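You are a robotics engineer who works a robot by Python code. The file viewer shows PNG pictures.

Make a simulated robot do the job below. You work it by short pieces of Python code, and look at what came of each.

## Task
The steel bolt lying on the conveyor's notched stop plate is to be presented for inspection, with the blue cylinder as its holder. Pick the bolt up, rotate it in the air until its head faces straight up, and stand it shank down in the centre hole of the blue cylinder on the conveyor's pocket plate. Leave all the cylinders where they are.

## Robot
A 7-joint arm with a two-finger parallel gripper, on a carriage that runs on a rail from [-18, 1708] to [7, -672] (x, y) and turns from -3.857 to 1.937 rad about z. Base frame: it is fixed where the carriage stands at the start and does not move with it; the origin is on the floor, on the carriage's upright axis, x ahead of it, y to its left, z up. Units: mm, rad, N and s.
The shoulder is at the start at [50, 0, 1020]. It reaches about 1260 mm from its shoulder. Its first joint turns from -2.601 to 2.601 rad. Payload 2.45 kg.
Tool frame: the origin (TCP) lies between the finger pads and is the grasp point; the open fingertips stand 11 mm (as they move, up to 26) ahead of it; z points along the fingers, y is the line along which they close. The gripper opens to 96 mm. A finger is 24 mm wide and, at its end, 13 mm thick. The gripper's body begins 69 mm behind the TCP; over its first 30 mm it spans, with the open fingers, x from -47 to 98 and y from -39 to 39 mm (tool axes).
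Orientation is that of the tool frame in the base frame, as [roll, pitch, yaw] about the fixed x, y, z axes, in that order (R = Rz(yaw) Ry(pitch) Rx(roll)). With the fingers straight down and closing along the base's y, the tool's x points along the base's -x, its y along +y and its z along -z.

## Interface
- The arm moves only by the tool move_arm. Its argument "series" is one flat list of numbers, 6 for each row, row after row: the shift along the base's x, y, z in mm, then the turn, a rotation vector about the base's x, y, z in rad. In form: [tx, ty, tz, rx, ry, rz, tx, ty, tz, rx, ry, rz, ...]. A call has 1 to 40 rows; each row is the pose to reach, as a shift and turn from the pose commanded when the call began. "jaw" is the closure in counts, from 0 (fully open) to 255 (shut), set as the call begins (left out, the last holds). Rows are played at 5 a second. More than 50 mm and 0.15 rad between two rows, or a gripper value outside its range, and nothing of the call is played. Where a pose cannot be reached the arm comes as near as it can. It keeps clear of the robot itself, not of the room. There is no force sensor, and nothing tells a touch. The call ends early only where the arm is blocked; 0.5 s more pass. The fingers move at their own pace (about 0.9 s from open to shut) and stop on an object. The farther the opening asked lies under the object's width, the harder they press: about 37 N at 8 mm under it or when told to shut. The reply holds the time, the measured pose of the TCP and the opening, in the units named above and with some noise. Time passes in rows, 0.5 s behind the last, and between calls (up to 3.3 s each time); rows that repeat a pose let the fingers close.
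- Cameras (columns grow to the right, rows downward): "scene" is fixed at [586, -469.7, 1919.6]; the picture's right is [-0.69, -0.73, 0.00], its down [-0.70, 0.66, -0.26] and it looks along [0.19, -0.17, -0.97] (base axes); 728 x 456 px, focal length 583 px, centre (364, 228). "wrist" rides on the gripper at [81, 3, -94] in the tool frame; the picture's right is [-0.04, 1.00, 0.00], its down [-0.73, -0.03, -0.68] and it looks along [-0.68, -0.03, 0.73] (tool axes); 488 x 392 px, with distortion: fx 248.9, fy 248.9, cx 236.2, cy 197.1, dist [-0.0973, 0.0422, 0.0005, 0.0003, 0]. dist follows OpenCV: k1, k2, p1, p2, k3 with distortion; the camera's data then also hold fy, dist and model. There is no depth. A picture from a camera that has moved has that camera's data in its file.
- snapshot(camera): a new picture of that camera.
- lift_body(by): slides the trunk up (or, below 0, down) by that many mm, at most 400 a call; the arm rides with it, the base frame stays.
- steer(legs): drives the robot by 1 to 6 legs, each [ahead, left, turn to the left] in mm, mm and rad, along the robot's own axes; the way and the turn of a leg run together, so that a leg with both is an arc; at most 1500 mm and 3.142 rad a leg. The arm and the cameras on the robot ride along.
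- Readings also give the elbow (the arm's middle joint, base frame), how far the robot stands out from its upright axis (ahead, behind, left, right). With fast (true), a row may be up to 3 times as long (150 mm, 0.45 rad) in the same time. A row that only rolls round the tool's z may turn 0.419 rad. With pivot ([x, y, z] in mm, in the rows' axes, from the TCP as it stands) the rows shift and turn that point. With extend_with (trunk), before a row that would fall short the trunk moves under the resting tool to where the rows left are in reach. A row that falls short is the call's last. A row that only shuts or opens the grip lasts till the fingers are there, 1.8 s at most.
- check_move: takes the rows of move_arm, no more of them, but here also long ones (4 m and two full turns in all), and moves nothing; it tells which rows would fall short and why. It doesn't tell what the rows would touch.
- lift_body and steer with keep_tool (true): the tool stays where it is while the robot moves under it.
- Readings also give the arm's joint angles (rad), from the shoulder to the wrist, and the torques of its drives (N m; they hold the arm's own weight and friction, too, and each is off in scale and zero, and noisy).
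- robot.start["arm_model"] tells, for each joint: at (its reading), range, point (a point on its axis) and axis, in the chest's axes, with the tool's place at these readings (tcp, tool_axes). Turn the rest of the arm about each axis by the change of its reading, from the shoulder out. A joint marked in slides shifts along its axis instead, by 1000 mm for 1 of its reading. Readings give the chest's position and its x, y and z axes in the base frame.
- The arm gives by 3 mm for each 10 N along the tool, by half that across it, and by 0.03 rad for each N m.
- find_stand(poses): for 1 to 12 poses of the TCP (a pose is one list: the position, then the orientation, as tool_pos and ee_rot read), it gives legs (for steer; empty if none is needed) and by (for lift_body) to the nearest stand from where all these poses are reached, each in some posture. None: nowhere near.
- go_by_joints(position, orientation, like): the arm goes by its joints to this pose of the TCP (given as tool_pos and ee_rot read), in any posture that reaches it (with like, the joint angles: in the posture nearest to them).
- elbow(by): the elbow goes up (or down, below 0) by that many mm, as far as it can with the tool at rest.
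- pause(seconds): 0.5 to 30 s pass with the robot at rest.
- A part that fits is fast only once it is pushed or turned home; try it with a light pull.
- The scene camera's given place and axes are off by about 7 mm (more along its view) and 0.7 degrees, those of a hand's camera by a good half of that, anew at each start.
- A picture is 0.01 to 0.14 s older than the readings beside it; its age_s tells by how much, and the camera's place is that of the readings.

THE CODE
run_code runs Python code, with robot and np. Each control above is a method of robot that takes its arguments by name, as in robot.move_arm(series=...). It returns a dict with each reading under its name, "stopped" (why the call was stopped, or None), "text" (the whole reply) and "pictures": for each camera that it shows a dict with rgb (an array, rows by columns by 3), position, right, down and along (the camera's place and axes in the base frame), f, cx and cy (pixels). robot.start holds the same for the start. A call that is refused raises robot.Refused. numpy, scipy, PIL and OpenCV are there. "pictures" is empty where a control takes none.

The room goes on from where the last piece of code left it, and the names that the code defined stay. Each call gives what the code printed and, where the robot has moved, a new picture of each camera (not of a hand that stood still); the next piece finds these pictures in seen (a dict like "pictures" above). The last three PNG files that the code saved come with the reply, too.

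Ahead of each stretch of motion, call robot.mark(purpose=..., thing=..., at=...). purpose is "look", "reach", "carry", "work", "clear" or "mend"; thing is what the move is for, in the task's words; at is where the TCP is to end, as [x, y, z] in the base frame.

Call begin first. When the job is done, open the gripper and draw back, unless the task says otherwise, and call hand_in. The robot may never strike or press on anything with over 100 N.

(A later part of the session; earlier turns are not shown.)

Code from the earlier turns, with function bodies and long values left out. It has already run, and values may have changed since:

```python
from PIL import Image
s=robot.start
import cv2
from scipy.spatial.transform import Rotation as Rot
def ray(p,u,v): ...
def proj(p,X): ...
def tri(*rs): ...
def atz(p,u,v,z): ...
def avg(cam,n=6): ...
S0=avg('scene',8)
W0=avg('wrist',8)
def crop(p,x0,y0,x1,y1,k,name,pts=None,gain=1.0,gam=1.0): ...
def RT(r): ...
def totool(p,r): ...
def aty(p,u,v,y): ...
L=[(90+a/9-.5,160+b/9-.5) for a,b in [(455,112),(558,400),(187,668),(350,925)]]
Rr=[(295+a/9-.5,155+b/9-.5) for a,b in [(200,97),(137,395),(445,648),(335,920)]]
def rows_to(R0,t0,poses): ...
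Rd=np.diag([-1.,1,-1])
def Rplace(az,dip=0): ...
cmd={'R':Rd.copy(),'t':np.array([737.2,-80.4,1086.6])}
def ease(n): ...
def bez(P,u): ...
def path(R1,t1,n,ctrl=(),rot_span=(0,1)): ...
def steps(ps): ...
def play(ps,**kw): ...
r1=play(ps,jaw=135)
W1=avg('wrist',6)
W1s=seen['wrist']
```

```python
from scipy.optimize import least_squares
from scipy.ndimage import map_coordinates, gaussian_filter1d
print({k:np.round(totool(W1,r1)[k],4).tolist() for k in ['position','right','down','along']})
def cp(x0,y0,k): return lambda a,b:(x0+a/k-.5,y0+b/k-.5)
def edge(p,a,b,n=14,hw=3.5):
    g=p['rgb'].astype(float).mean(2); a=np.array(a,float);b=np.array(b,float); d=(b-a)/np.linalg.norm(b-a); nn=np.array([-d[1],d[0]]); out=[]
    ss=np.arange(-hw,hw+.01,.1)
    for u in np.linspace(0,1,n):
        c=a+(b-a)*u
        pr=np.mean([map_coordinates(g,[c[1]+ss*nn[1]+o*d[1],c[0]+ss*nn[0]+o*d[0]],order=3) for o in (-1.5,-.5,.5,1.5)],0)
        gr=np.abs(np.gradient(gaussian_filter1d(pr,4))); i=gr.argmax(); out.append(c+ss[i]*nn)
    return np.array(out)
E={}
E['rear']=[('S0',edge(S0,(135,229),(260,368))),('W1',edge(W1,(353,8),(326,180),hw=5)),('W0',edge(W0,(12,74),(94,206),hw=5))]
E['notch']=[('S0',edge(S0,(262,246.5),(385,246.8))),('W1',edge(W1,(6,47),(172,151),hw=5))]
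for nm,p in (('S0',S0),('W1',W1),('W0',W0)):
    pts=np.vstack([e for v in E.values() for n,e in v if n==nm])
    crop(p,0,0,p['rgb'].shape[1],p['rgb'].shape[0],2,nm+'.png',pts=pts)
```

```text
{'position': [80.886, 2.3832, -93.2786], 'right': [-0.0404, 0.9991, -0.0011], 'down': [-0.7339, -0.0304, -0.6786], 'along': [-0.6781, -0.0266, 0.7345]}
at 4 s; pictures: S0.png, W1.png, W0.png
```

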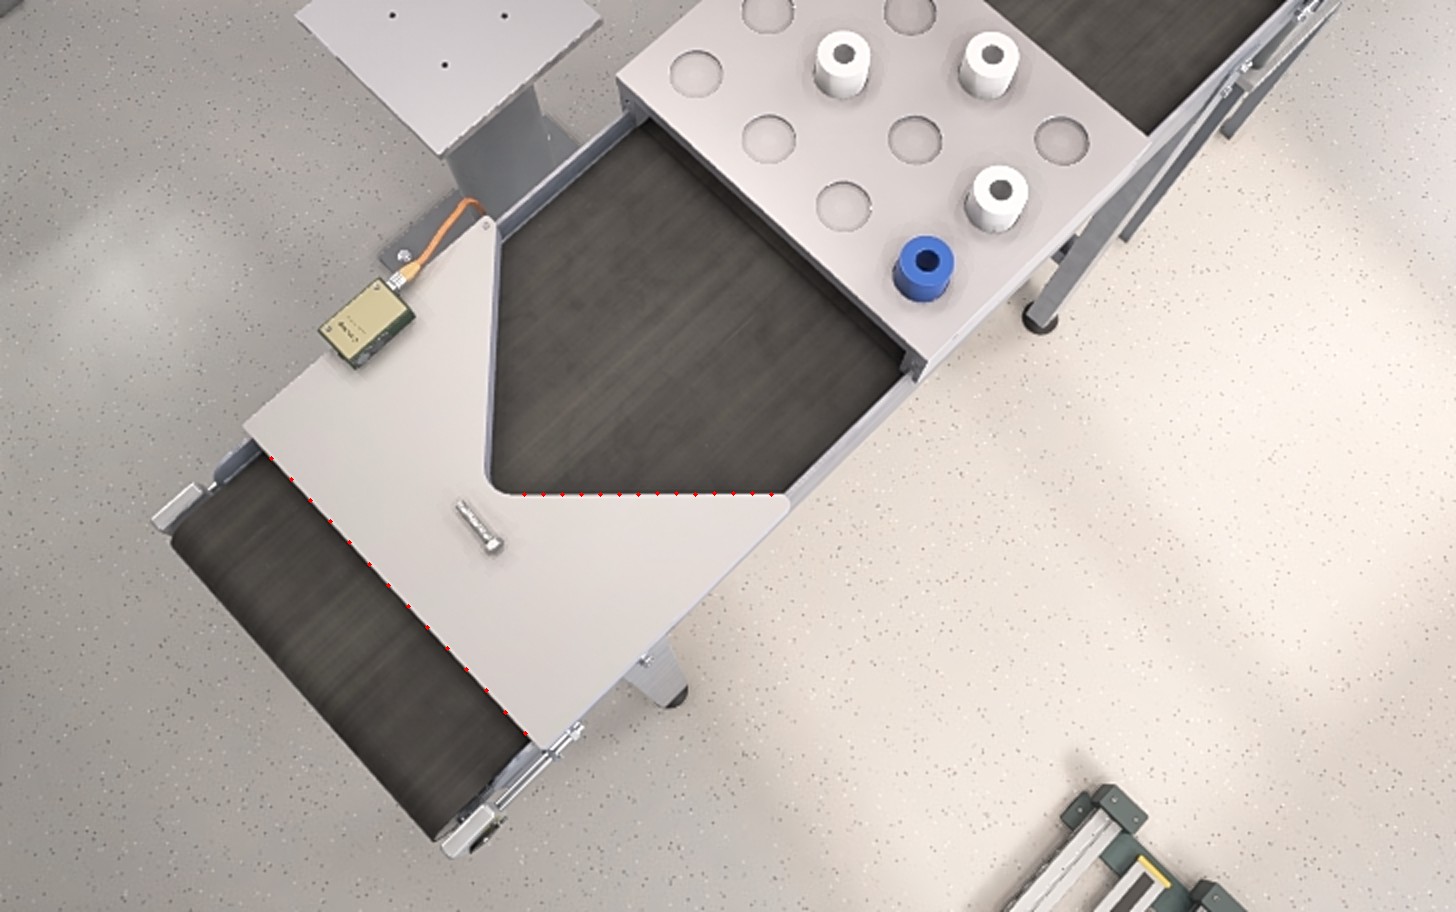

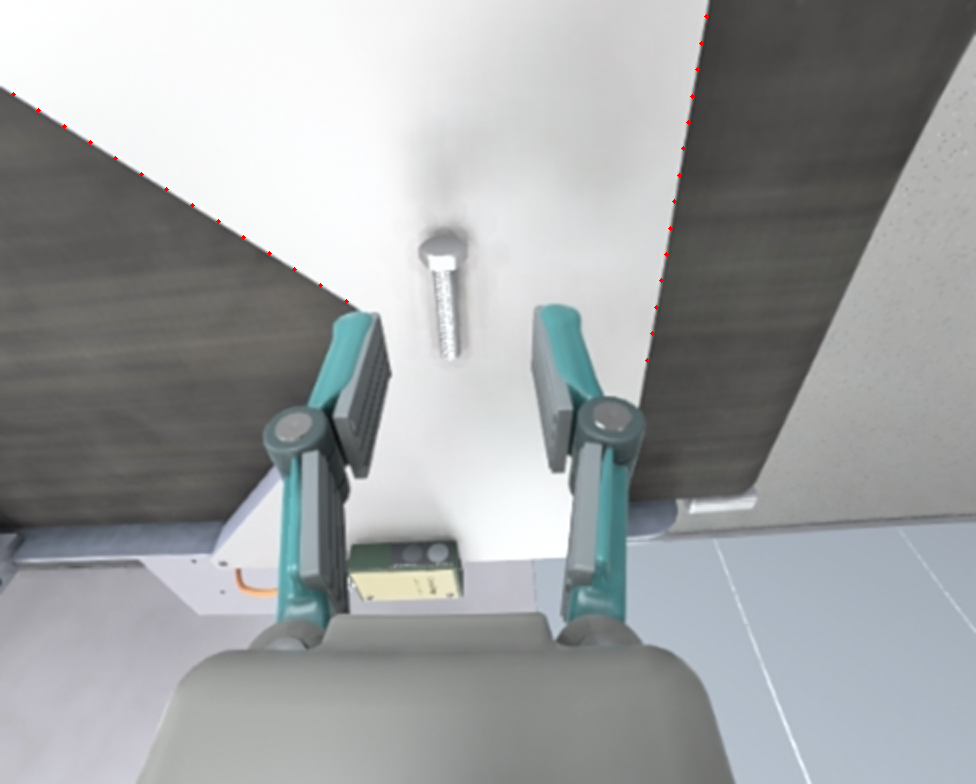

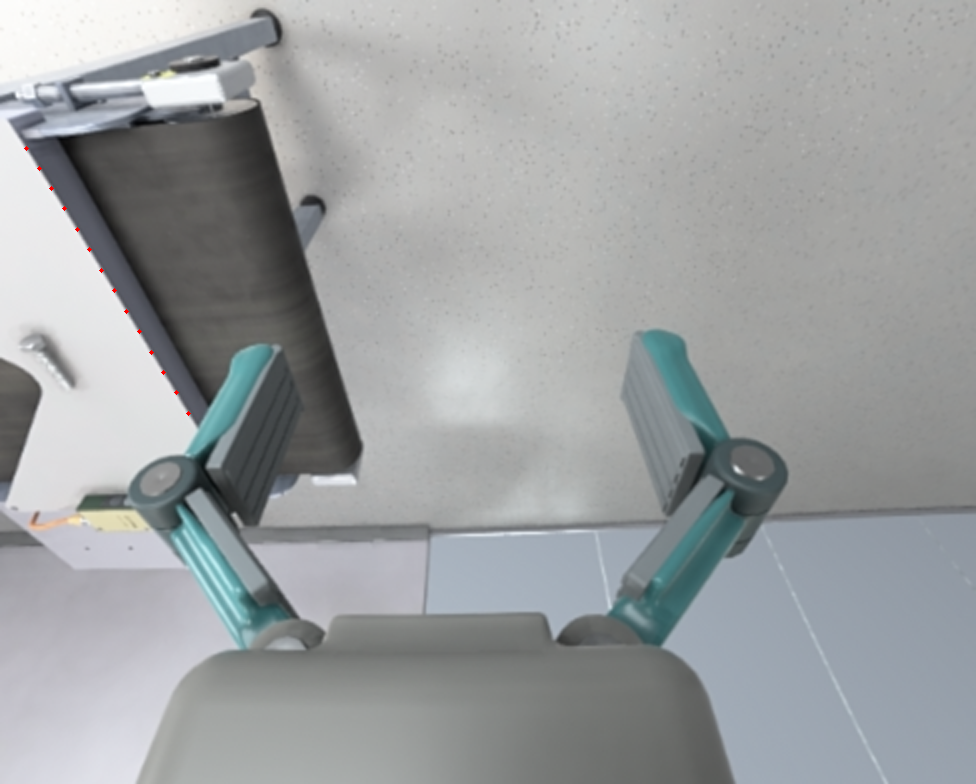

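```python
def camM(p): return np.stack([p['right'],p['down'],p['along']],1)
def ortho(M):
    U,_,Vt=np.linalg.svd(M);return U@Vt
def corr(p,d):
    M=ortho(camM(p)); q={k:v for k,v in p.items()}
    q['position']=p['position']+M@d[:3]; M=M@Rot.from_rotvec(np.radians(d[3:6])).as_matrix()
    q['right'],q['down'],q['along']=M.T; return q
a_,b_=totool(W0,s),totool(W1,r1)
WT=dict(W1); WT['position']=np.array([81.1,2.7,-93.5]); M=ortho(camM(a_)+camM(b_)); WT['right'],WT['down'],WT['along']=M.T
V={'S0':S0,'W0':W0,'W1':W1}
cS=cp(110,90,7);c1=cp(90,225,7);c0=cp(0,225,11)
PT={'screw':{'S0':cS(930,160),'W1':c1(151,397),'W0':c0(79,321)},
'sA':{'S0':cS(547,374),'W1':c1(665,518),'W0':c0(549,434)},
'sB':{'S0':cS(379,521),'W1':c1(946,508),'W0':c0(806,436)},
'l1':{'S0':cS(655,449),'W1':c1(594,433),'W0':c0(440,338)},
'l2':{'S0':cS(452,626),'W1':c1(950,420)},
'flat':{'S0':cp(210,230,14)(512,592),'W1':cp(196,104,12)(302,330),'W0':cp(0,155,18)(235,345)},
'h1':{'S0':(252,7.5),'W1':c1(48,388)},
'h2':{'W0':c0(480,542),'W1':c1(149,497)},
'h3':{'W0':c0(718,541),'S0':(195.8,7.2)}}
for k,v in PT.items(): print(k,tri(*[ray(V[n],*uv) for n,uv in v.items()]))
cq=cp(155,145,8)
PADS=[(96.0,L,Rr,'zt0'),(44.8,[cq(275,92),cq(328,343),cq(153,515),cq(230,752)],[cq(897,65),cq(885,316),cq(992,482),cq(965,730)],'zt1')]
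def fit(extra=None,init={},verbose=True):
    P={'dw':np.zeros(6),'ds':np.zeros(6),'zp':np.array([858.]),'pad':np.array([12.,43.]),'zt0':np.array([11.])}
    for w,l,r_,nm in PADS: P.setdefault(nm,np.array([24.]))
    for n in V:
        if n[0]=='W': P['e'+n]=np.zeros(6)
    for k,v in PT.items(): P[k]=tri(*[ray(V[n],*uv) for n,uv in v.items()])[0]
    for k,v in E.items():
        n,e=v[0]; A=atz(V[n],*e[0],858);B=atz(V[n],*e[-1],858); th=np.arctan2(*(B-A)[[1,0]]); P['L'+k]=np.array([th,-np.sin(th)*(A[0]-900)+np.cos(th)*(A[1]+500)])
    P.update({k:np.array(v,float) for k,v in init.items()})
    keys=list(P); idx=np.cumsum([0]+[len(P[k]) for k in keys])
    un=lambda x:{k:x[a:b] for k,a,b in zip(keys,idx[:-1],idx[1:])}
    def cams(Q): return {n:(corr(corr(p,Q['e'+n]),Q['dw']) if n[0]=='W' else corr(p,Q['ds'])) for n,p in V.items()}
    def res(x,det=False):
        Q=un(x);C=cams(Q);o={}
        o['pw']=Q['dw']/np.array([3,3,3,.35,.35,.35]); o['ps']=Q['ds']/np.array([5,5,9,.5,.5,.5])
        for n in V:
            if n[0]=='W': o['e'+n]=Q['e'+n]/np.array([.4,.4,.4,.1,.1,.1])
        for k,v in PT.items(): o[k]=np.concatenate([(proj(C[n],Q[k])[0]-uv)/(1.0 if k=='flat' else .5) for n,uv in v.items()])
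        for k,v in E.items():
            th,c=Q['L'+k]; d=np.array([np.cos(th),np.sin(th),0]); nn=np.array([-np.sin(th),np.cos(th),0]); A=np.array([900,-500,Q['zp'][0]])+c*nn
            for n,e in v:
                N=np.cross(A-C[n]['position'],d);N/=np.linalg.norm(N)
                o[k+n]=np.array([ray(C[n],*uv)[1]@N*C[n]['f']/.7 for uv in e[::2]])
        o['screwz']=np.array([(Q['screw'][2]-Q['zp'][0]-.5)/1.])
        ct=corr(WT,Q['dw']); a,Lp=Q['pad']
        for w,l,r_,nm in PADS:
            z=Q[nm][0]
            X=[[sx*a,sy*w/2,zz] for sy in(-1,1) for zz in (z,z-Lp) for sx in (1,-1)]
            o['pad'+nm]=((proj(ct,np.array(X))-np.array(list(l)+list(r_)))/.9).ravel()
        o['zt0']=(Q['zt0']-11)/.6
        if extra: o.update(extra(Q,C,ct))
        return o if det else np.concatenate(list(o.values()))
    x0=np.concatenate([P[k] for k in keys]); so=least_squares(res,x0,loss='soft_l1',f_scale=2.0,x_scale='jac')
    Q=un(so.x); sd=un(np.sqrt(np.diag(np.linalg.pinv(so.jac.T@so.jac))))
    if verbose:
        for k in keys: print(k,Q[k],'+-',sd[k])
        for k,v in res(so.x,True).items(): print('  res',k,np.round(v,1) if len(v)<=16 else np.sqrt(np.mean(v**2)))
    return Q,cams(Q),corr(WT,Q['dw'])
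Q,C,CT=fit()
print(CT['position'])
```

```text
screw (array([1124.87, -655.58,  852.38]), [8.827611059252469, 7.078706697180019, 1.8884940392883016])
sA (array([1136.37, -536.63,  875.65]), [11.064556161410144, 8.121130075910942, 3.168142061291314])
sB (array([1135.92, -476.99,  875.31]), [10.991231281918349, 8.406798721064222, 3.100397240059784])
l1 (array([1101.26, -543.07,  873.98]), [9.243855576083176, 8.10833488924916, 1.2351070725199256])
l2 (array([1104.38, -471.54,  869.66]), [9.251762784505535, 9.251762784505576])
flat (array([ 873.63, -452.95,  871.83]), [6.917076292114903, 7.564324135180376, 0.904400279304496])
h1 (array([1400.76, -878.92,  693.66]), [9.871572472321413, 9.871572472321287])
h2 (array([1496.26, -888.91,  690.09]), [1.1400889806924714, 1.1400889806924042])
h3 (array([1484.68, -775.36,  704.95]), [8.960695220988548, 8.960695220988656])
dw [ 4.78 -4.4  -6.74  0.05  0.01  0.28] +- [0.46 0.65 0.71 0.18 0.18 0.14]
ds [ 1.48 -0.47 11.48 -0.12  0.52  0.6 ] +- [4.25 4.32 6.7  0.23 0.24 0.25]
zp [847.67] +- [1.35]
pad [11.29 41.86] +- [0.19 0.44]
zt0 [10.99] +- [0.59]
zt1 [24.54] +- [0.7]
eW0 [ 0.03 -0.04 -0.02 -0.01 -0.02  0.02] +- [0.4  0.39 0.4  0.09 0.09 0.09]
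eW1 [-0.02  0.06  0.   -0.02  0.   -0.05] +- [0.4  0.39 0.4  0.09 0.09 0.1 ]
screw [1120.21 -661.    847.52] +- [2.75 1.93 1.72]
sA [1131.71 -540.62  872.01] +- [2.61 1.48 1.84]
sB [1130.57 -480.27  872.24] +- [2.47 1.36 1.79]
l1 [1096.82 -547.37  869.97] +- [2.51 1.44 1.86]
l2 [1094.06 -475.52  871.37] +- [2.61 1.24 2.  ]
flat [ 869.71 -455.91  864.55] +- [1.49 0.98 2.49]
h1 [1391.34 -886.11  688.96] +- [6.05 4.18 4.53]
h2 [1478.49 -878.88  693.97] +- [11.42  8.89  6.25]
h3 [1482.07 -788.79  692.54] +- [6.32 3.81 4.56]
Lrear [  -3.13 -137.08] +- [0.   0.84]
Lnotch [-2.33 -2.64] +- [0.01 1.12]
  res pw [ 1.6 -1.5 -2.2  0.1  0.   0.8]
  res ps [ 0.3 -0.1  1.3 -0.2  1.   1.2]
  res eW0 [ 0.1 -0.1 -0.  -0.1 -0.2  0.2]
  res eW1 [-0.   0.1  0.  -0.2  0.  -0.5]
  res screw [-0.2  0.4 -0.3  0.5 -0.1  0. ]
  res sA [ 0.7  0.   0.2 -0.   0.3  0.6]
  res sB [-0.  -0.1  0.   0.2  0.  -0.5]
  res l1 [-0.5 -0.5  0.5 -0.6 -1.2  0. ]
  res l2 [ 0.1 -0.1  0.1  0. ]
  res flat [-0.5 -0.2 -0.1 -0.2 -0.1  0. ]
  res h1 [-0.1  0.  -0.1 -0.1]
  res h2 [ 0. -0. -0.  0.]
  res h3 [0.2 0.2 0.2 0. ]
  res rearS0 [ 0.1  0.1 -0.  -0.   0.   0.2  0.2]
  res rearW1 [ 0.2  0.1  0.  -0.   0.1 -0.1  0. ]
  res rearW0 [-0.2 -0.2 -0.1 -0.2 -0.2 -0.3 -0.2]
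  res notchS0 [ 0.1 -0.1 -0.2 -0.2 -0.2 -0.1  0. ]
  res notchW1 [ 0.1  0.1  0.1  0.1  0.1 -0.  -0.1]
  res screwz [-0.6]
  res padzt0 [-1.6  0.4 -1.7 -1.7  0.2 -0.9  0.4  0.6  1.7  0.4  2.  -1.5 -0.6 -0.3
 -0.7  1.2]
  res padzt1 [-0.1  0.2 -0.8 -1.2  2.4 -0.8  2.   0.9  0.8  0.5  0.9 -0.3 -2.3  0.2
 -2.   1.2]
  res zt0 [-0.]
[ 88.71   7.79 -95.46]
at 4 s; pictures: none, as the robot has not moved
```

```python
def tile(items,name):
    ims=[]
    for p,x0,y0,x1,y1,k in items:
        ims.append(cv2.resize(p['rgb'][y0:y1,x0:x1],None,fx=k,fy=k,interpolation=cv2.INTER_CUBIC))
    Image.fromarray(np.hstack(ims)).save(name)
tile([(W0,60,220,100,260,12),(W0,356,212,396,252,12)],'a.png')
tile([(W1,127,194,167,234,12),(W1,286,188,326,228,12)],'b.png')
```

```text
at 4 s; pictures: a.png, b.png
```

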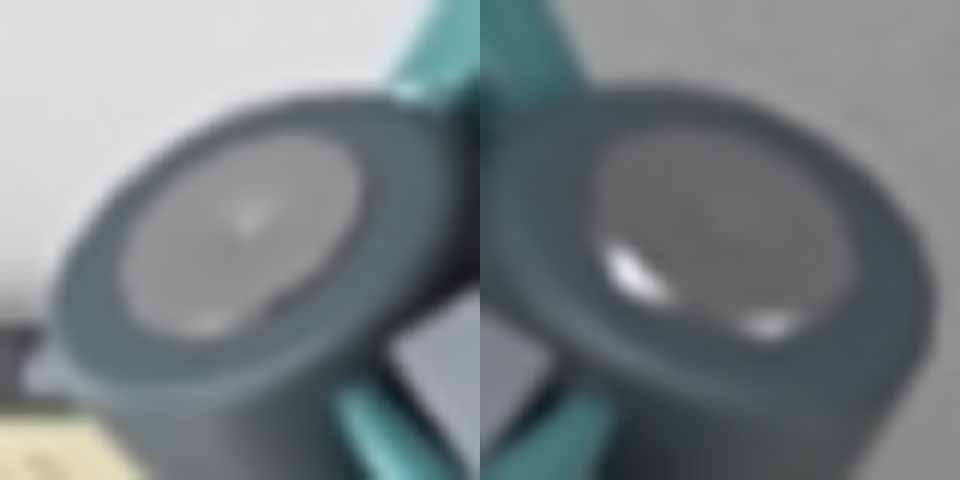

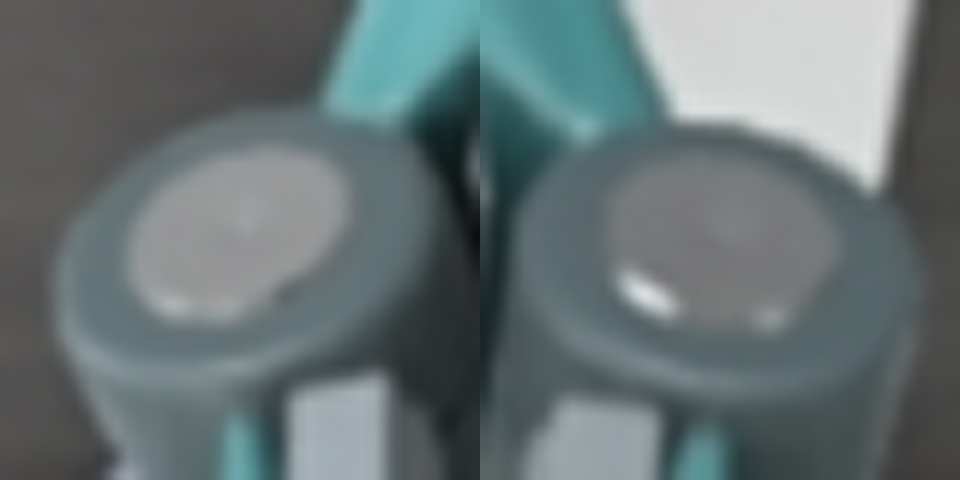

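```python
PINS={'zt0':[cp(60,220,12)(243,222),cp(356,212,12)(728-480,218)],'zt1':[cp(127,194,12)(241,225),cp(286,188,12)(727-480,228)]}
def fit(extra=None,init={},verbose=True):
    P={'dw':np.zeros(6),'ds':np.zeros(6),'zp':np.array([850.]),'pad':np.array([12.,43.,0,0]),'zt0':np.array([11.]),'pin':np.array([14.,15,-45])}
    for w,l,r_,nm in PADS: P.setdefault(nm,np.array([24.])); P['w'+nm]=np.array([w])
    for n in V:
        if n[0]=='W': P['e'+n]=np.zeros(6)
    for k,v in PT.items(): P[k]=tri(*[ray(V[n],*uv) for n,uv in v.items()])[0]
    for k,v in E.items():
        n,e=v[0]; A=atz(V[n],*e[0],850);B=atz(V[n],*e[-1],850); th=np.arctan2(*(B-A)[[1,0]]); P['L'+k]=np.array([th,-np.sin(th)*(A[0]-900)+np.cos(th)*(A[1]+500)])
    P.update({k:np.array(v,float) for k,v in init.items()})
    keys=list(P); idx=np.cumsum([0]+[len(P[k]) for k in keys])
    un=lambda x:{k:x[a:b] for k,a,b in zip(keys,idx[:-1],idx[1:])}
    def cams(Q): return {n:(corr(corr(p,Q['e'+n]),Q['dw']) if n[0]=='W' else corr(p,Q['ds'])) for n,p in V.items()}
    def res(x,det=False):
        Q=un(x);C=cams(Q);o={}
        o['pw']=Q['dw']/np.array([3.5,3.5,4,.35,.35,.35]); o['ps']=Q['ds']/np.array([5,5,9,.5,.5,.5])
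        for n in V:
            if n[0]=='W': o['e'+n]=Q['e'+n]/np.array([.4,.4,.4,.1,.1,.1])
        for k,v in PT.items(): o[k]=np.concatenate([(proj(C[n],Q[k])[0]-uv)/(1.0 if k=='flat' and n in('S0','W0') else .5) for n,uv in v.items()])
        for k,v in E.items():
            th,c=Q['L'+k]; d=np.array([np.cos(th),np.sin(th),0]); nn=np.array([-np.sin(th),np.cos(th),0]); A=np.array([900,-500,Q['zp'][0]])+c*nn
            for n,e in v:
                N=np.cross(A-C[n]['position'],d);N/=np.linalg.norm(N)
                o[k+n]=np.array([ray(C[n],*uv)[1]@N*C[n]['f']/.7 for uv in e[::2]])
        o['screwz']=np.array([(Q['screw'][2]-Q['zp'][0]-.5)/1.])
        ct=corr(WT,Q['dw']); a,Lp,d1,d2=Q['pad']
        o['dpad']=np.array([d1/.5,d2/1.5])
        for w0,l,r_,nm in PADS:
            z=Q[nm][0]; w=Q['w'+nm][0]; o['w'+nm]=np.array([(w-w0)/.3])
            X=[[sx*a,sy*(w/2+dd),zz] for sy in(-1,1) for zz,dd in ((z,d1),(z-Lp,d2)) for sx in (1,-1)]
            o['pad'+nm]=((proj(ct,np.array(X))-np.array(list(l)+list(r_)))/.7).ravel()
            if nm in PINS:
                px,py,pz=Q['pin']; o['pin'+nm]=((proj(ct,np.array([[px,-w/2-py,z+pz],[px,w/2+py,z+pz]]))-np.array(PINS[nm]))/.4).ravel()
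        o['zt0']=(Q['zt0']-11)/.6
        if extra: o.update(extra(Q,C,ct))
        return o if det else np.concatenate(list(o.values()))
    x0=np.concatenate([P[k] for k in keys]); so=least_squares(res,x0,loss='soft_l1',f_scale=2.0,x_scale='jac')
    Q=un(so.x); sd=un(np.sqrt(np.diag(np.linalg.pinv(so.jac.T@so.jac))))
    if verbose:
        for k in keys: print(k,Q[k],'+-',sd[k])
        for k,v in res(so.x,True).items():
            if np.abs(v).max()>1: print('  res',k,np.round(v,1) if len(v)<=16 else np.sqrt(np.mean(v**2)))
    return Q,cams(Q),corr(WT,Q['dw'])
Q,C,CT=fit()
print(CT['position'])
zp=Q['zp'][0]; cb=cp(196,104,12)
for nm,(a,b),z in [('flatTL',(218,288),17),('flatTR',(378,290),17),('flatBL',(232,376),16.5),('flatBR',(380,372),16.5),('cornerL',(158,262),8.5),('cornerR',(452,255),8.5),('shankL',(245,400),8),('shankR',(385,400),8),('tipL',(292,880),5),('tipR',(412,875),5),('tiptop',(352,922),10)]:
    print(nm,atz(C['W1'],*cb(a,b),zp+z))
print(atz(C['S0'],*cp(210,230,14)(525,605),zp+8.5),atz(C['S0'],*cp(210,230,14)(275,305),zp+5))
```

```text
dw [ 4.89 -5.05 -9.12 -0.13 -0.01  0.34] +- [0.38 0.64 1.28 0.18 0.16 0.08]
ds [ 2.73  0.61  8.74 -0.11  0.52  0.64] +- [4.36 4.32 6.5  0.23 0.24 0.23]
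zp [849.31] +- [1.55]
pad [11.54 42.05 -0.03  1.33] +- [0.18 0.49 0.32 0.34]
zt0 [10.98] +- [0.6]
pin [ 12.88  12.94 -45.57] +- [0.63 0.48 0.76]
wzt0 [95.9] +- [0.3]
zt1 [25.05] +- [0.65]
wzt1 [44.92] +- [0.28]
eW0 [ 0.03 -0.06 -0.    0.01 -0.01  0.03] +- [0.4  0.39 0.4  0.09 0.08 0.09]
eW1 [-0.01  0.08 -0.   -0.01  0.   -0.05] +- [0.4  0.39 0.4  0.09 0.09 0.1 ]
screw [1118.64 -661.17  849.52] +- [2.71 1.88 1.83]
sA [1129.87 -540.59  874.44] +- [2.63 1.42 1.98]
sB [1128.76 -480.25  874.71] +- [2.51 1.27 1.94]
l1 [1095.02 -547.32  872.28] +- [2.53 1.39 1.99]
l2 [1092.28 -475.48  873.71] +- [2.66 1.17 2.12]
flat [ 868.14 -455.64  866.39] +- [1.52 0.72 2.53]
h1 [1388.82 -885.78  692.43] +- [5.8  4.09 4.43]
h2 [1476.94 -879.16  697.19] +- [11.37  8.8   6.24]
h3 [1479.55 -788.59  696.05] +- [6.12 3.72 4.51]
Lrear [  -3.13 -137.31] +- [0.   0.78]
Lnotch [-2.33 -3.97] +- [0.01 1.24]
  res pw [ 1.4 -1.4 -2.3 -0.4 -0.   1. ]
  res ps [ 0.5  0.1  1.  -0.2  1.   1.3]
  res l1 [-0.5 -0.5  0.5 -0.5 -1.2 -0. ]
  res padzt0 [ 0.1  1.3 -0.  -1.3 -0.5 -1.   0.   0.8 -0.1  1.2  0.4 -1.1  0.3 -0.6
 -0.   1.3]
  res padzt1 [ 0.7  0.5 -0.1 -1.3  0.5 -1.5  0.4  0.6  0.1  0.8  0.3 -0.1 -0.1 -0.6
  0.   0.7]
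[ 90.79   7.98 -96.77]
flatTL [ 864.86 -460.62  866.31]
flatTR [ 865.82 -450.51  866.31]
flatBL [ 871.4  -460.6   865.81]
flatBR [ 871.88 -450.99  865.81]
cornerL [ 866.9  -465.45  857.81]
cornerR [ 867.96 -446.02  857.81]
shankL [ 877.84 -461.07  857.31]
shankR [ 878.61 -451.51  857.31]
tipL [ 921.86 -463.17  854.31]
tipR [ 922.1  -453.69  854.31]
tiptop [ 922.47 -458.32  859.31]
[ 867.01 -456.03  857.81] [ 921.22 -458.68  854.31]
at 4 s; pictures: none, as the robot has not moved
```

```python
def tp_(p):
    R=ortho(camM(p))@camM(WT).T; return R,p['position']-R@WT['position']
Rn,tn=tp_(W1); off=tn-cmd['t']; roff=Rot.from_matrix(Rn@cmd['R'].T).as_rotvec(); print(off,np.degrees(roff))
yaw=np.radians(-2.8)
R2=Rot.from_rotvec([0,0,yaw]).as_matrix()@Rd
tgt=np.array([862.7,-455.4,880.5])
ps=path(R2,tgt-off,7,ctrl=[np.array([863,-455,925.])],rot_span=(0,.7)); print(steps(ps))
robot.mark(purpose='reach',thing='steel bolt',at=[862.7,-455.4,878.5])
r2=play(ps)
W2=avg('wrist',6); print(tp_(W2)[1])
crop(W2,180,130,280,240,10,'a.png',gam=1.3)
```

```text
[ 0.16 -1.21 -1.68] [0.08 0.19 0.22]
(np.float64(14.223468610079), 0.004321806045833526)
t: 5.3
tool_pos: [863.3, -454.5, 881.4]
ee_rot: [3.141, -0.006, 3.093]
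width: 44.8
joint angles: [0.51, 1.655, 0.236, 0.239, -0.002, -1.658, -0.459]
joint torques: [0.63, 30.23, 4.75, 2.78, -0.1, 0.0, -0.06]
elbow: [775.1, -407.2, 1088.1]
joints allow a turn about the tool's z of: [3.316, -2.443]
trunk travel left (down, up): [-525.0, 185.0]
robot x, y, heading: [-1.0, 1.1, -0.0]
stands out: [914.0, 219.0, 1920.0, 883.0]
chest position: [1.1, -0.1, 1021.1]
chest axes: [[1.0, 0.0, 0.0], [0.0, 1.0, 0.0], [0.0, 0.0, 1.0]]
err [ 0.76 -0.31 -0.78] [0.05 0.34 0.02]
[ 862.43 -452.28  882.3 ]
at 5 s; pictures: scene, wrist, a.png
```

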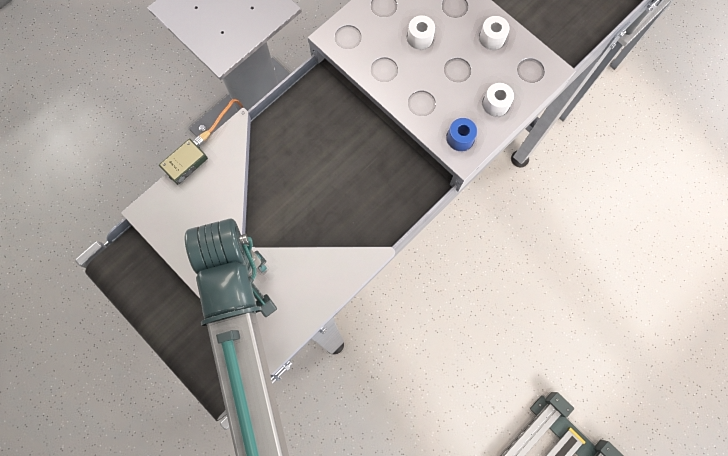

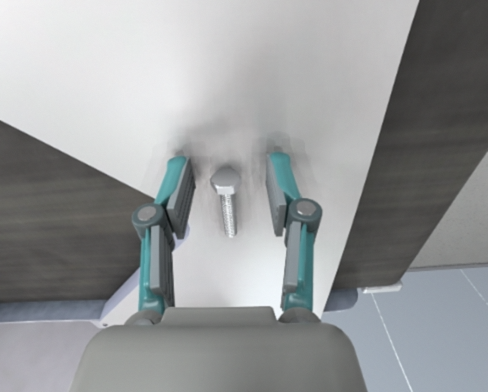

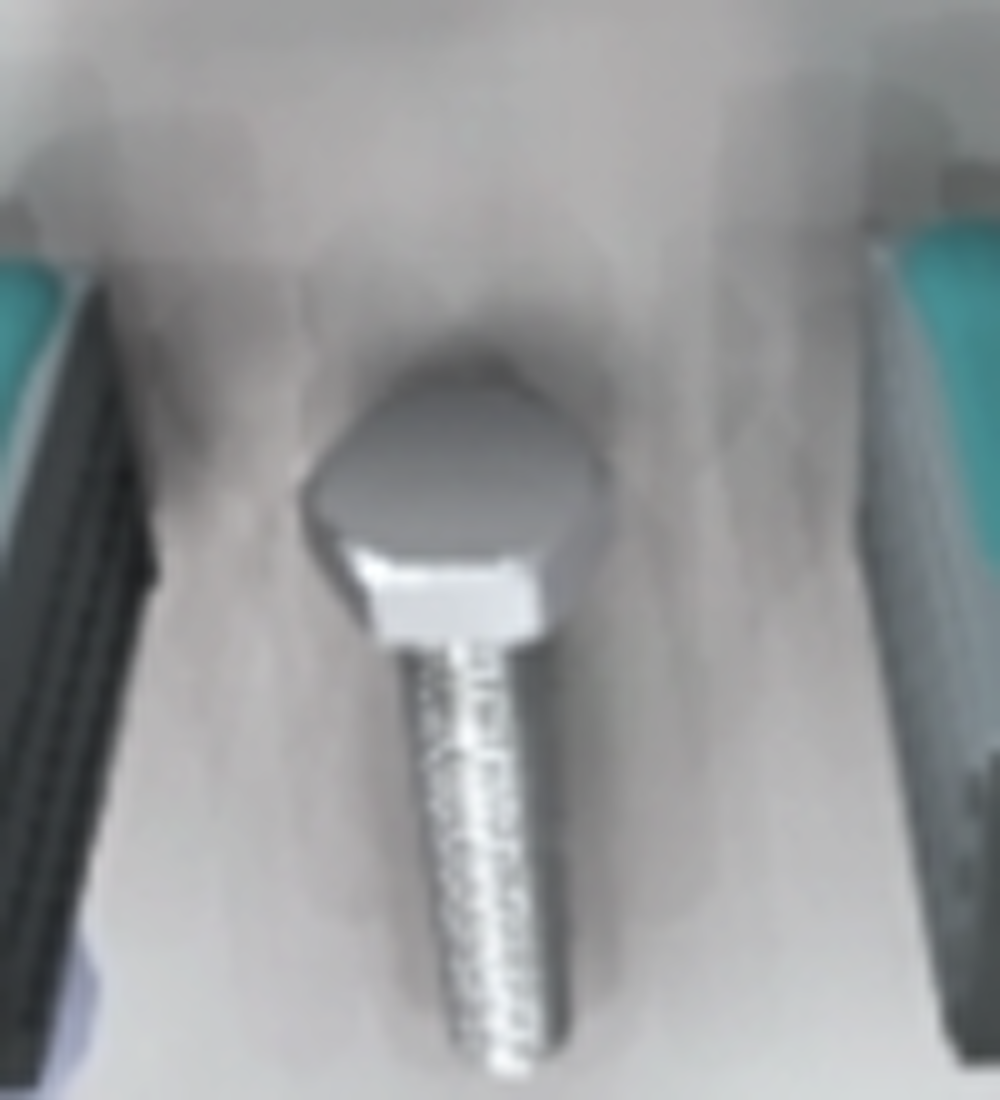

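```python
print(W2['poss'],seen['wrist']['position'],tp_(seen['wrist'])[1])
Rn,tn=tp_(W2); print(np.degrees(Rot.from_matrix(Rn@cmd['R'].T).as_rotvec()), cmd['t'])
V['W2']=W2
E['rear'].append(('W2',edge(W2,(416,8),(341,255),hw=7)))
E['notch'].append(('W2',edge(W2,(6,122),(148,195),hw=6)))
pts=np.vstack([e for v in E.values() for n,e in v if n=='W2'])
crop(W2,0,0,488,392,2,'a.png',pts=pts)
crop(W2,80,290,140,340,12,'b.png')
```

```text
[[ 781.8 -445.5  976. ]
 [ 781.8 -445.5  976. ]
 [ 781.8 -445.5  976. ]
 [ 781.8 -445.5  976. ]
 [ 781.8 -445.5  976. ]
 [ 781.8 -445.5  976. ]] [ 781.8 -445.5  976. ] [ 862.43 -452.28  882.3 ]
[ 0.01  0.14 -0.1 ] [ 862.54 -454.19  882.18]
at 5 s; pictures: a.png, b.png
```

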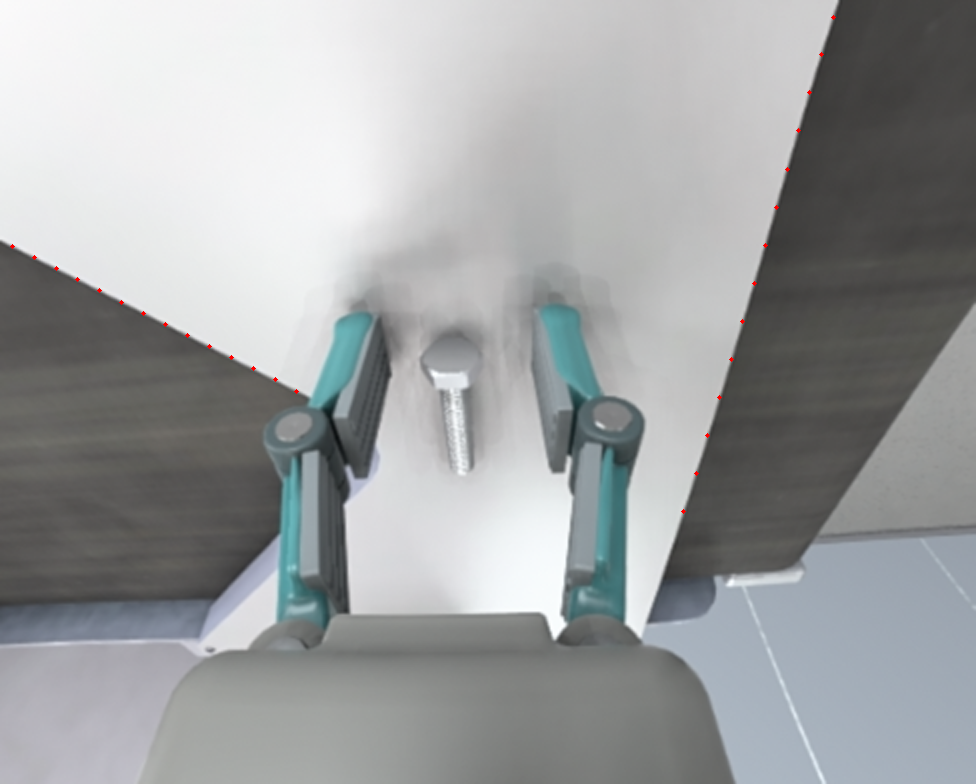

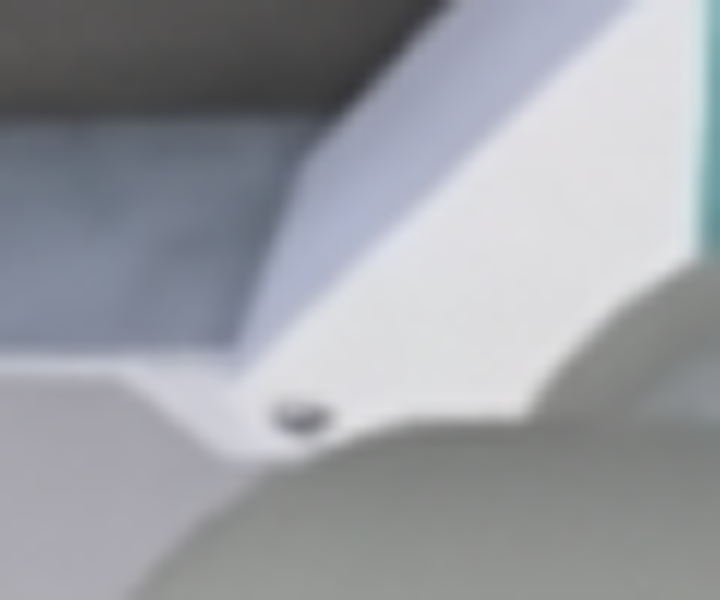

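```python
def blend(p,r):
    Ra,ta=tp_(p); Rb,tb=RT(r); R=ortho(Ra+Rb); t=(ta+tb)/2
    q=dict(p); q['position']=t+R@WT['position']; q['right'],q['down'],q['along']=(R@camM(WT)).T; q['tool']=(R,t); return q
V['W0']=blend(W0,s);V['W1']=blend(W1,r1);V['W2']=blend(W2,r2)
c2=cp(180,130,10)
PT['screw']['W2']=cp(80,290,12)(301,417)
PT['flat']['W2']=c2(456,604)
PT['fBL']={'W1':cb(232,376),'W2':c2(380,646)}
PT['fBR']={'W1':cb(380,372),'W2':c2(543,636)}
PT['tiptop']={'W1':cb(352,922),'W2':c2(512,1080)}
import re,inspect
def ex(Q,C,ct):
    return {'fz':np.array([(Q['flat'][2]-Q['zp'][0]-17)/1.,(Q['fBL'][2]-Q['zp'][0]-16.8)/1.,(Q['fBR'][2]-Q['zp'][0]-16.8)/1.,(Q['tiptop'][2]-Q['zp'][0]-9.5)/1.])}
Q,C,CT=fit(ex)
zp=Q['zp'][0]
# true tool pose in this view
Rw=camM(C['W2'])@camM(CT).T; tw=C['W2']['position']-Rw@CT['position']; print('tool',tw,'tipclear',tw[2]-Q['zt1'][0]-zp)
for nm,(a,b),z in [('cornerL',(302,495),8.9),('cornerR',(610,478),8.9),('face',(457,472),9),('shankL',(402,665),8),('shankR',(560,665),8),('tipL',(452,1030),5),('tipR',(572,1025),5),('tiptop',(512,1080),9.5)]:
    X=atz(C['W2'],*c2(a,b),zp+z); print(nm,X,Rw.T@(X-tw))
```

```text
dw [ 5.11 -5.14 -9.07 -0.17 -0.1   0.34] +- [0.36 0.6  1.28 0.16 0.15 0.08]
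ds [ 2.68  0.8   8.42 -0.1   0.54  0.69] +- [4.35 4.3  6.29 0.23 0.24 0.22]
zp [850.21] +- [1.39]
pad [11.55 42.02 -0.03  1.33] +- [0.18 0.49 0.32 0.34]
zt0 [10.98] +- [0.6]
pin [ 12.86  12.96 -45.5 ] +- [0.63 0.47 0.76]
wzt0 [95.9] +- [0.3]
zt1 [25.05] +- [0.64]
wzt1 [44.92] +- [0.27]
eW0 [-0.04 -0.01 -0.03  0.01 -0.03 -0.  ] +- [0.4  0.39 0.4  0.08 0.08 0.08]
eW1 [-0.11  0.4  -0.06 -0.05 -0.03 -0.01] +- [0.34 0.39 0.36 0.08 0.08 0.08]
eW2 [ 0.16 -0.36  0.08  0.04  0.03 -0.03] +- [0.34 0.38 0.36 0.09 0.09 0.09]
screw [1118.13 -661.85  850.51] +- [2.51 1.62 1.64]
sA [1129.36 -541.11  875.55] +- [2.49 1.25 1.84]
sB [1128.35 -480.84  875.7 ] +- [2.39 1.11 1.81]
l1 [1094.55 -547.77  873.37] +- [2.39 1.23 1.85]
l2 [1091.98 -476.02  874.58] +- [2.55 1.01 2.01]
flat [ 868.09 -455.89  867.42] +- [1.2  0.47 1.62]
h1 [1386.89 -885.96  695.17] +- [5.56 3.87 4.16]
h2 [1476.42 -880.56  699.02] +- [11.19  8.6   6.03]
h3 [1478.03 -789.18  698.15] +- [5.84 3.5  4.25]
fBL [ 871.15 -460.85  867.22] +- [1.25 0.5  1.65]
fBR [ 871.65 -451.14  866.95] +- [1.25 0.46 1.65]
tiptop [ 922.7  -458.69  859.86] +- [1.58 0.56 1.65]
Lrear [  -3.13 -136.82] +- [0.   0.65]
Lnotch [-2.34 -3.84] +- [0.01 1.09]
  res pw [ 1.5 -1.5 -2.3 -0.5 -0.3  1. ]
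  res ps [ 0.5  0.2  0.9 -0.2  1.1  1.4]
  res l1 [-0.6 -0.5  0.4 -0.5 -1.1 -0. ]
  res padzt0 [ 0.1  1.3  0.1 -1.3 -0.5 -1.   0.1  0.7 -0.   1.2  0.5 -1.1  0.2 -0.6
  0.   1.3]
  res padzt1 [ 0.8  0.5 -0.  -1.3  0.4 -1.5  0.4  0.6  0.1  0.8  0.4 -0.1 -0.2 -0.6
  0.   0.8]
tool [ 862.61 -453.15  881.49] tipclear 6.235848676185469
cornerL [ 865.65 -465.39  859.11] [ -3.74 -12.09  22.36]
cornerR [ 866.15 -446.52  859.11] [-3.32  6.78 22.37]
face [ 864.72 -455.71  859.21] [-2.34 -2.47 22.27]
shankL [ 881.   -461.4   858.21] [-18.89  -7.35  23.19]
shankR [ 881.99 -451.1   858.21] [-19.37   2.98  23.19]
tipL [ 922.08 -463.39  855.21] [-60.02  -7.33  25.98]
tipR [ 922.36 -454.05  855.21] [-59.85   2.    25.99]
tiptop [ 923.03 -458.74  859.71] [-60.72  -2.64  21.48]
at 5 s; pictures: none, as the robot has not moved
```

```python
robot.mark(purpose='reach',thing='steel bolt',at=[862.3,-455.6,878.3])
r3=play(path(cmd['R'],cmd['t']+np.array([-0.4,-2.3,-3.2]),2))
W3=avg('wrist',4)
r4=play([(cmd['R'],cmd['t'])],jaw=255)
W4=avg('wrist',6)
print(tp_(W3)[1],tp_(W4)[1])
tile([(W3,190,140,270,250,7),(W4,190,140,270,250,7)],'a.png')
```

```text
t: 6.1
tool_pos: [860.7, -455.8, 877.9]
ee_rot: [3.141, -0.006, 3.093]
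width: 44.8
joint angles: [0.511, 1.651, 0.236, 0.239, -0.002, -1.656, -0.463]
joint torques: [0.97, 29.91, 5.06, 3.23, -0.08, 0.01, -0.1]
elbow: [774.1, -406.3, 1087.6]
joints allow a turn about the tool's z of: [3.316, -2.443]
trunk travel left (down, up): [-525.0, 185.0]
robot x, y, heading: [-1.0, 1.1, -0.0]
stands out: [913.0, 218.0, 1920.0, 883.0]
chest position: [1.1, -0.1, 1021.1]
chest axes: [[1.0, 0.0, 0.0], [0.0, 1.0, 0.0], [0.0, 0.0, 1.0]]
err [-1.44  0.69 -1.08] [0.05 0.34 0.02]
t: 7.1
tool_pos: [861.9, -457.2, 879.8]
ee_rot: [3.141, -0.004, 3.093]
width: 19.1
joint angles: [0.513, 1.653, 0.236, 0.239, -0.002, -1.656, -0.464]
joint torques: [0.89, 28.62, 5.06, 3.26, -0.18, 0.16, -0.06]
elbow: [776.9, -407.5, 1088.2]
joints allow a turn about the tool's z of: [3.316, -2.443]
trunk travel left (down, up): [-525.0, 185.0]
robot x, y, heading: [-1.0, 1.1, -0.0]
stands out: [913.0, 219.0, 1920.0, 883.0]
chest position: [0.9, 0.0, 1021.1]
chest axes: [[1.0, 0.0, 0.0002], [0.0, 1.0, -0.0001], [-0.0002, 0.0001, 1.0]]
err [-0.24 -0.71  0.82] [0.05 0.23 0.02]
[ 862.14 -456.09  878.8 ] [ 860.73 -455.77  880.38]
at 7 s; pictures: scene, wrist, a.png
```

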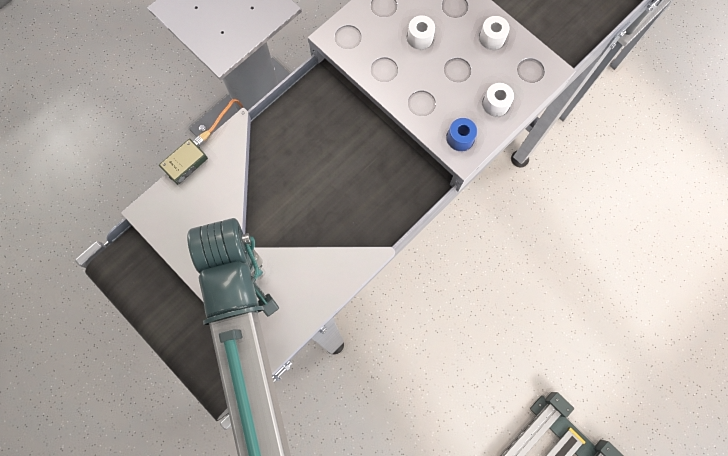

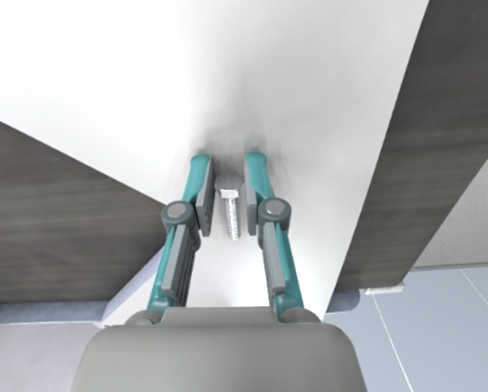

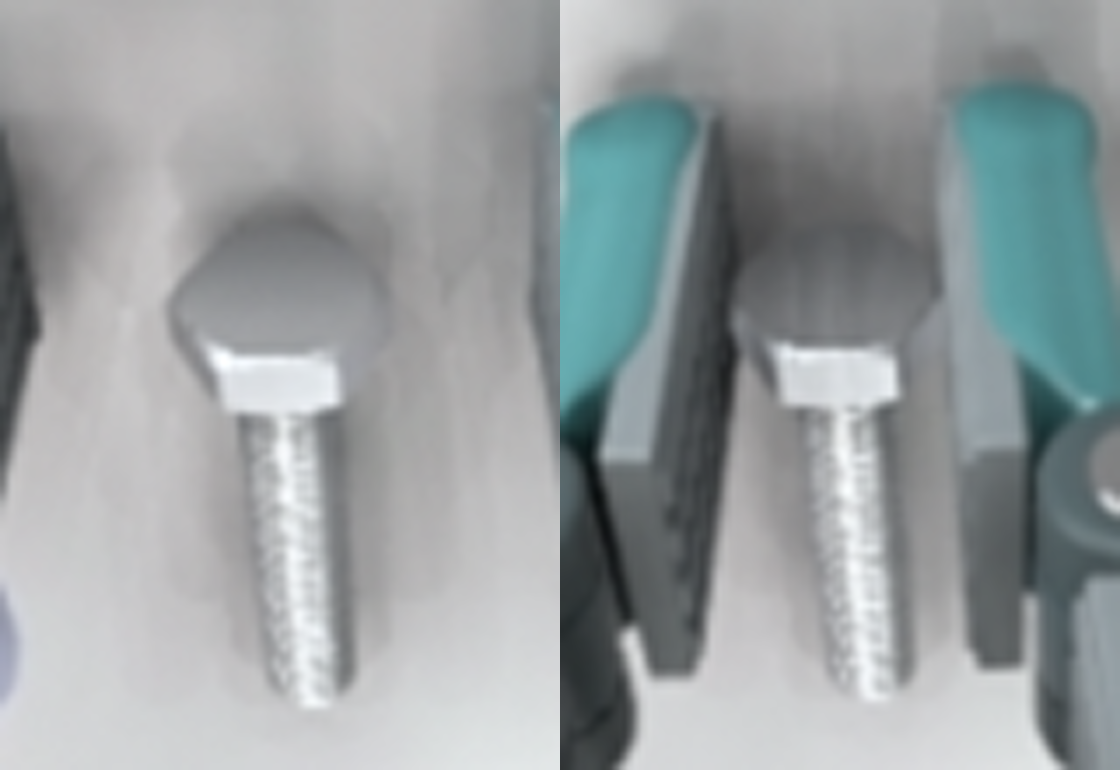

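```python
Sc=C['S0']
for n,(u,v) in {'stop_far':(60+185/3-.5,80+398/3-.5),'stop_near':(60+635/3-.5,80+885/3-.5),'stop_near2':(60+1003/3-.5,80+520/3-.5),'stop_far2':(110+925/7-.5,90+125/7-.5)}.items(): print(n,atz(Sc,u,v,zp))
for z in (850,865,880):
    print(z,[atz(Sc,u,v,z) for u,v in [(307.7,37),(463.5,181.5),(574.5,68)]],atz(Sc,460.5,137.8,z), [atz(Sc,463.2,129.9,z+h) for h in (30,35,40)])
crop(S0,430,150,490,210,14,'a.png')
crop(S0,290,15,350,75,14,'b.png')
crop(W1,0,250,60,310,14,'c.png')
```

```text
stop_far [1121.69 -361.87  850.21]
stop_near [ 702.38 -366.93  850.21]
stop_near2 [ 707.61 -677.34  850.21]
stop_far2 [1127.49 -668.15  850.21]
850 [array([1152.95, -870.05,  850.  ]), array([ 714.  , -872.83,  850.  ]), array([  724.84, -1212.59,   850.  ])] [ 780.47 -934.46  850.  ] [array([ 782.59, -936.97,  880.  ]), array([ 781.64, -934.72,  885.  ]), array([ 780.68, -932.47,  890.  ])]
865 [array([1144.93, -864.43,  865.  ]), array([ 712.18, -867.17,  865.  ]), array([  722.87, -1202.13,   865.  ])] [ 777.71 -927.93  865.  ] [array([ 779.72, -930.22,  895.  ]), array([ 778.76, -927.97,  900.  ]), array([ 777.81, -925.72,  905.  ])]
880 [array([1136.9 , -858.81,  880.  ]), array([ 710.36, -861.51,  880.  ]), array([  720.89, -1191.67,   880.  ])] [ 774.95 -921.41  880.  ] [array([ 776.85, -923.46,  910.  ]), array([ 775.89, -921.21,  915.  ]), array([ 774.94, -918.96,  920.  ])]
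at 7 s; pictures: a.png, b.png, c.png
```

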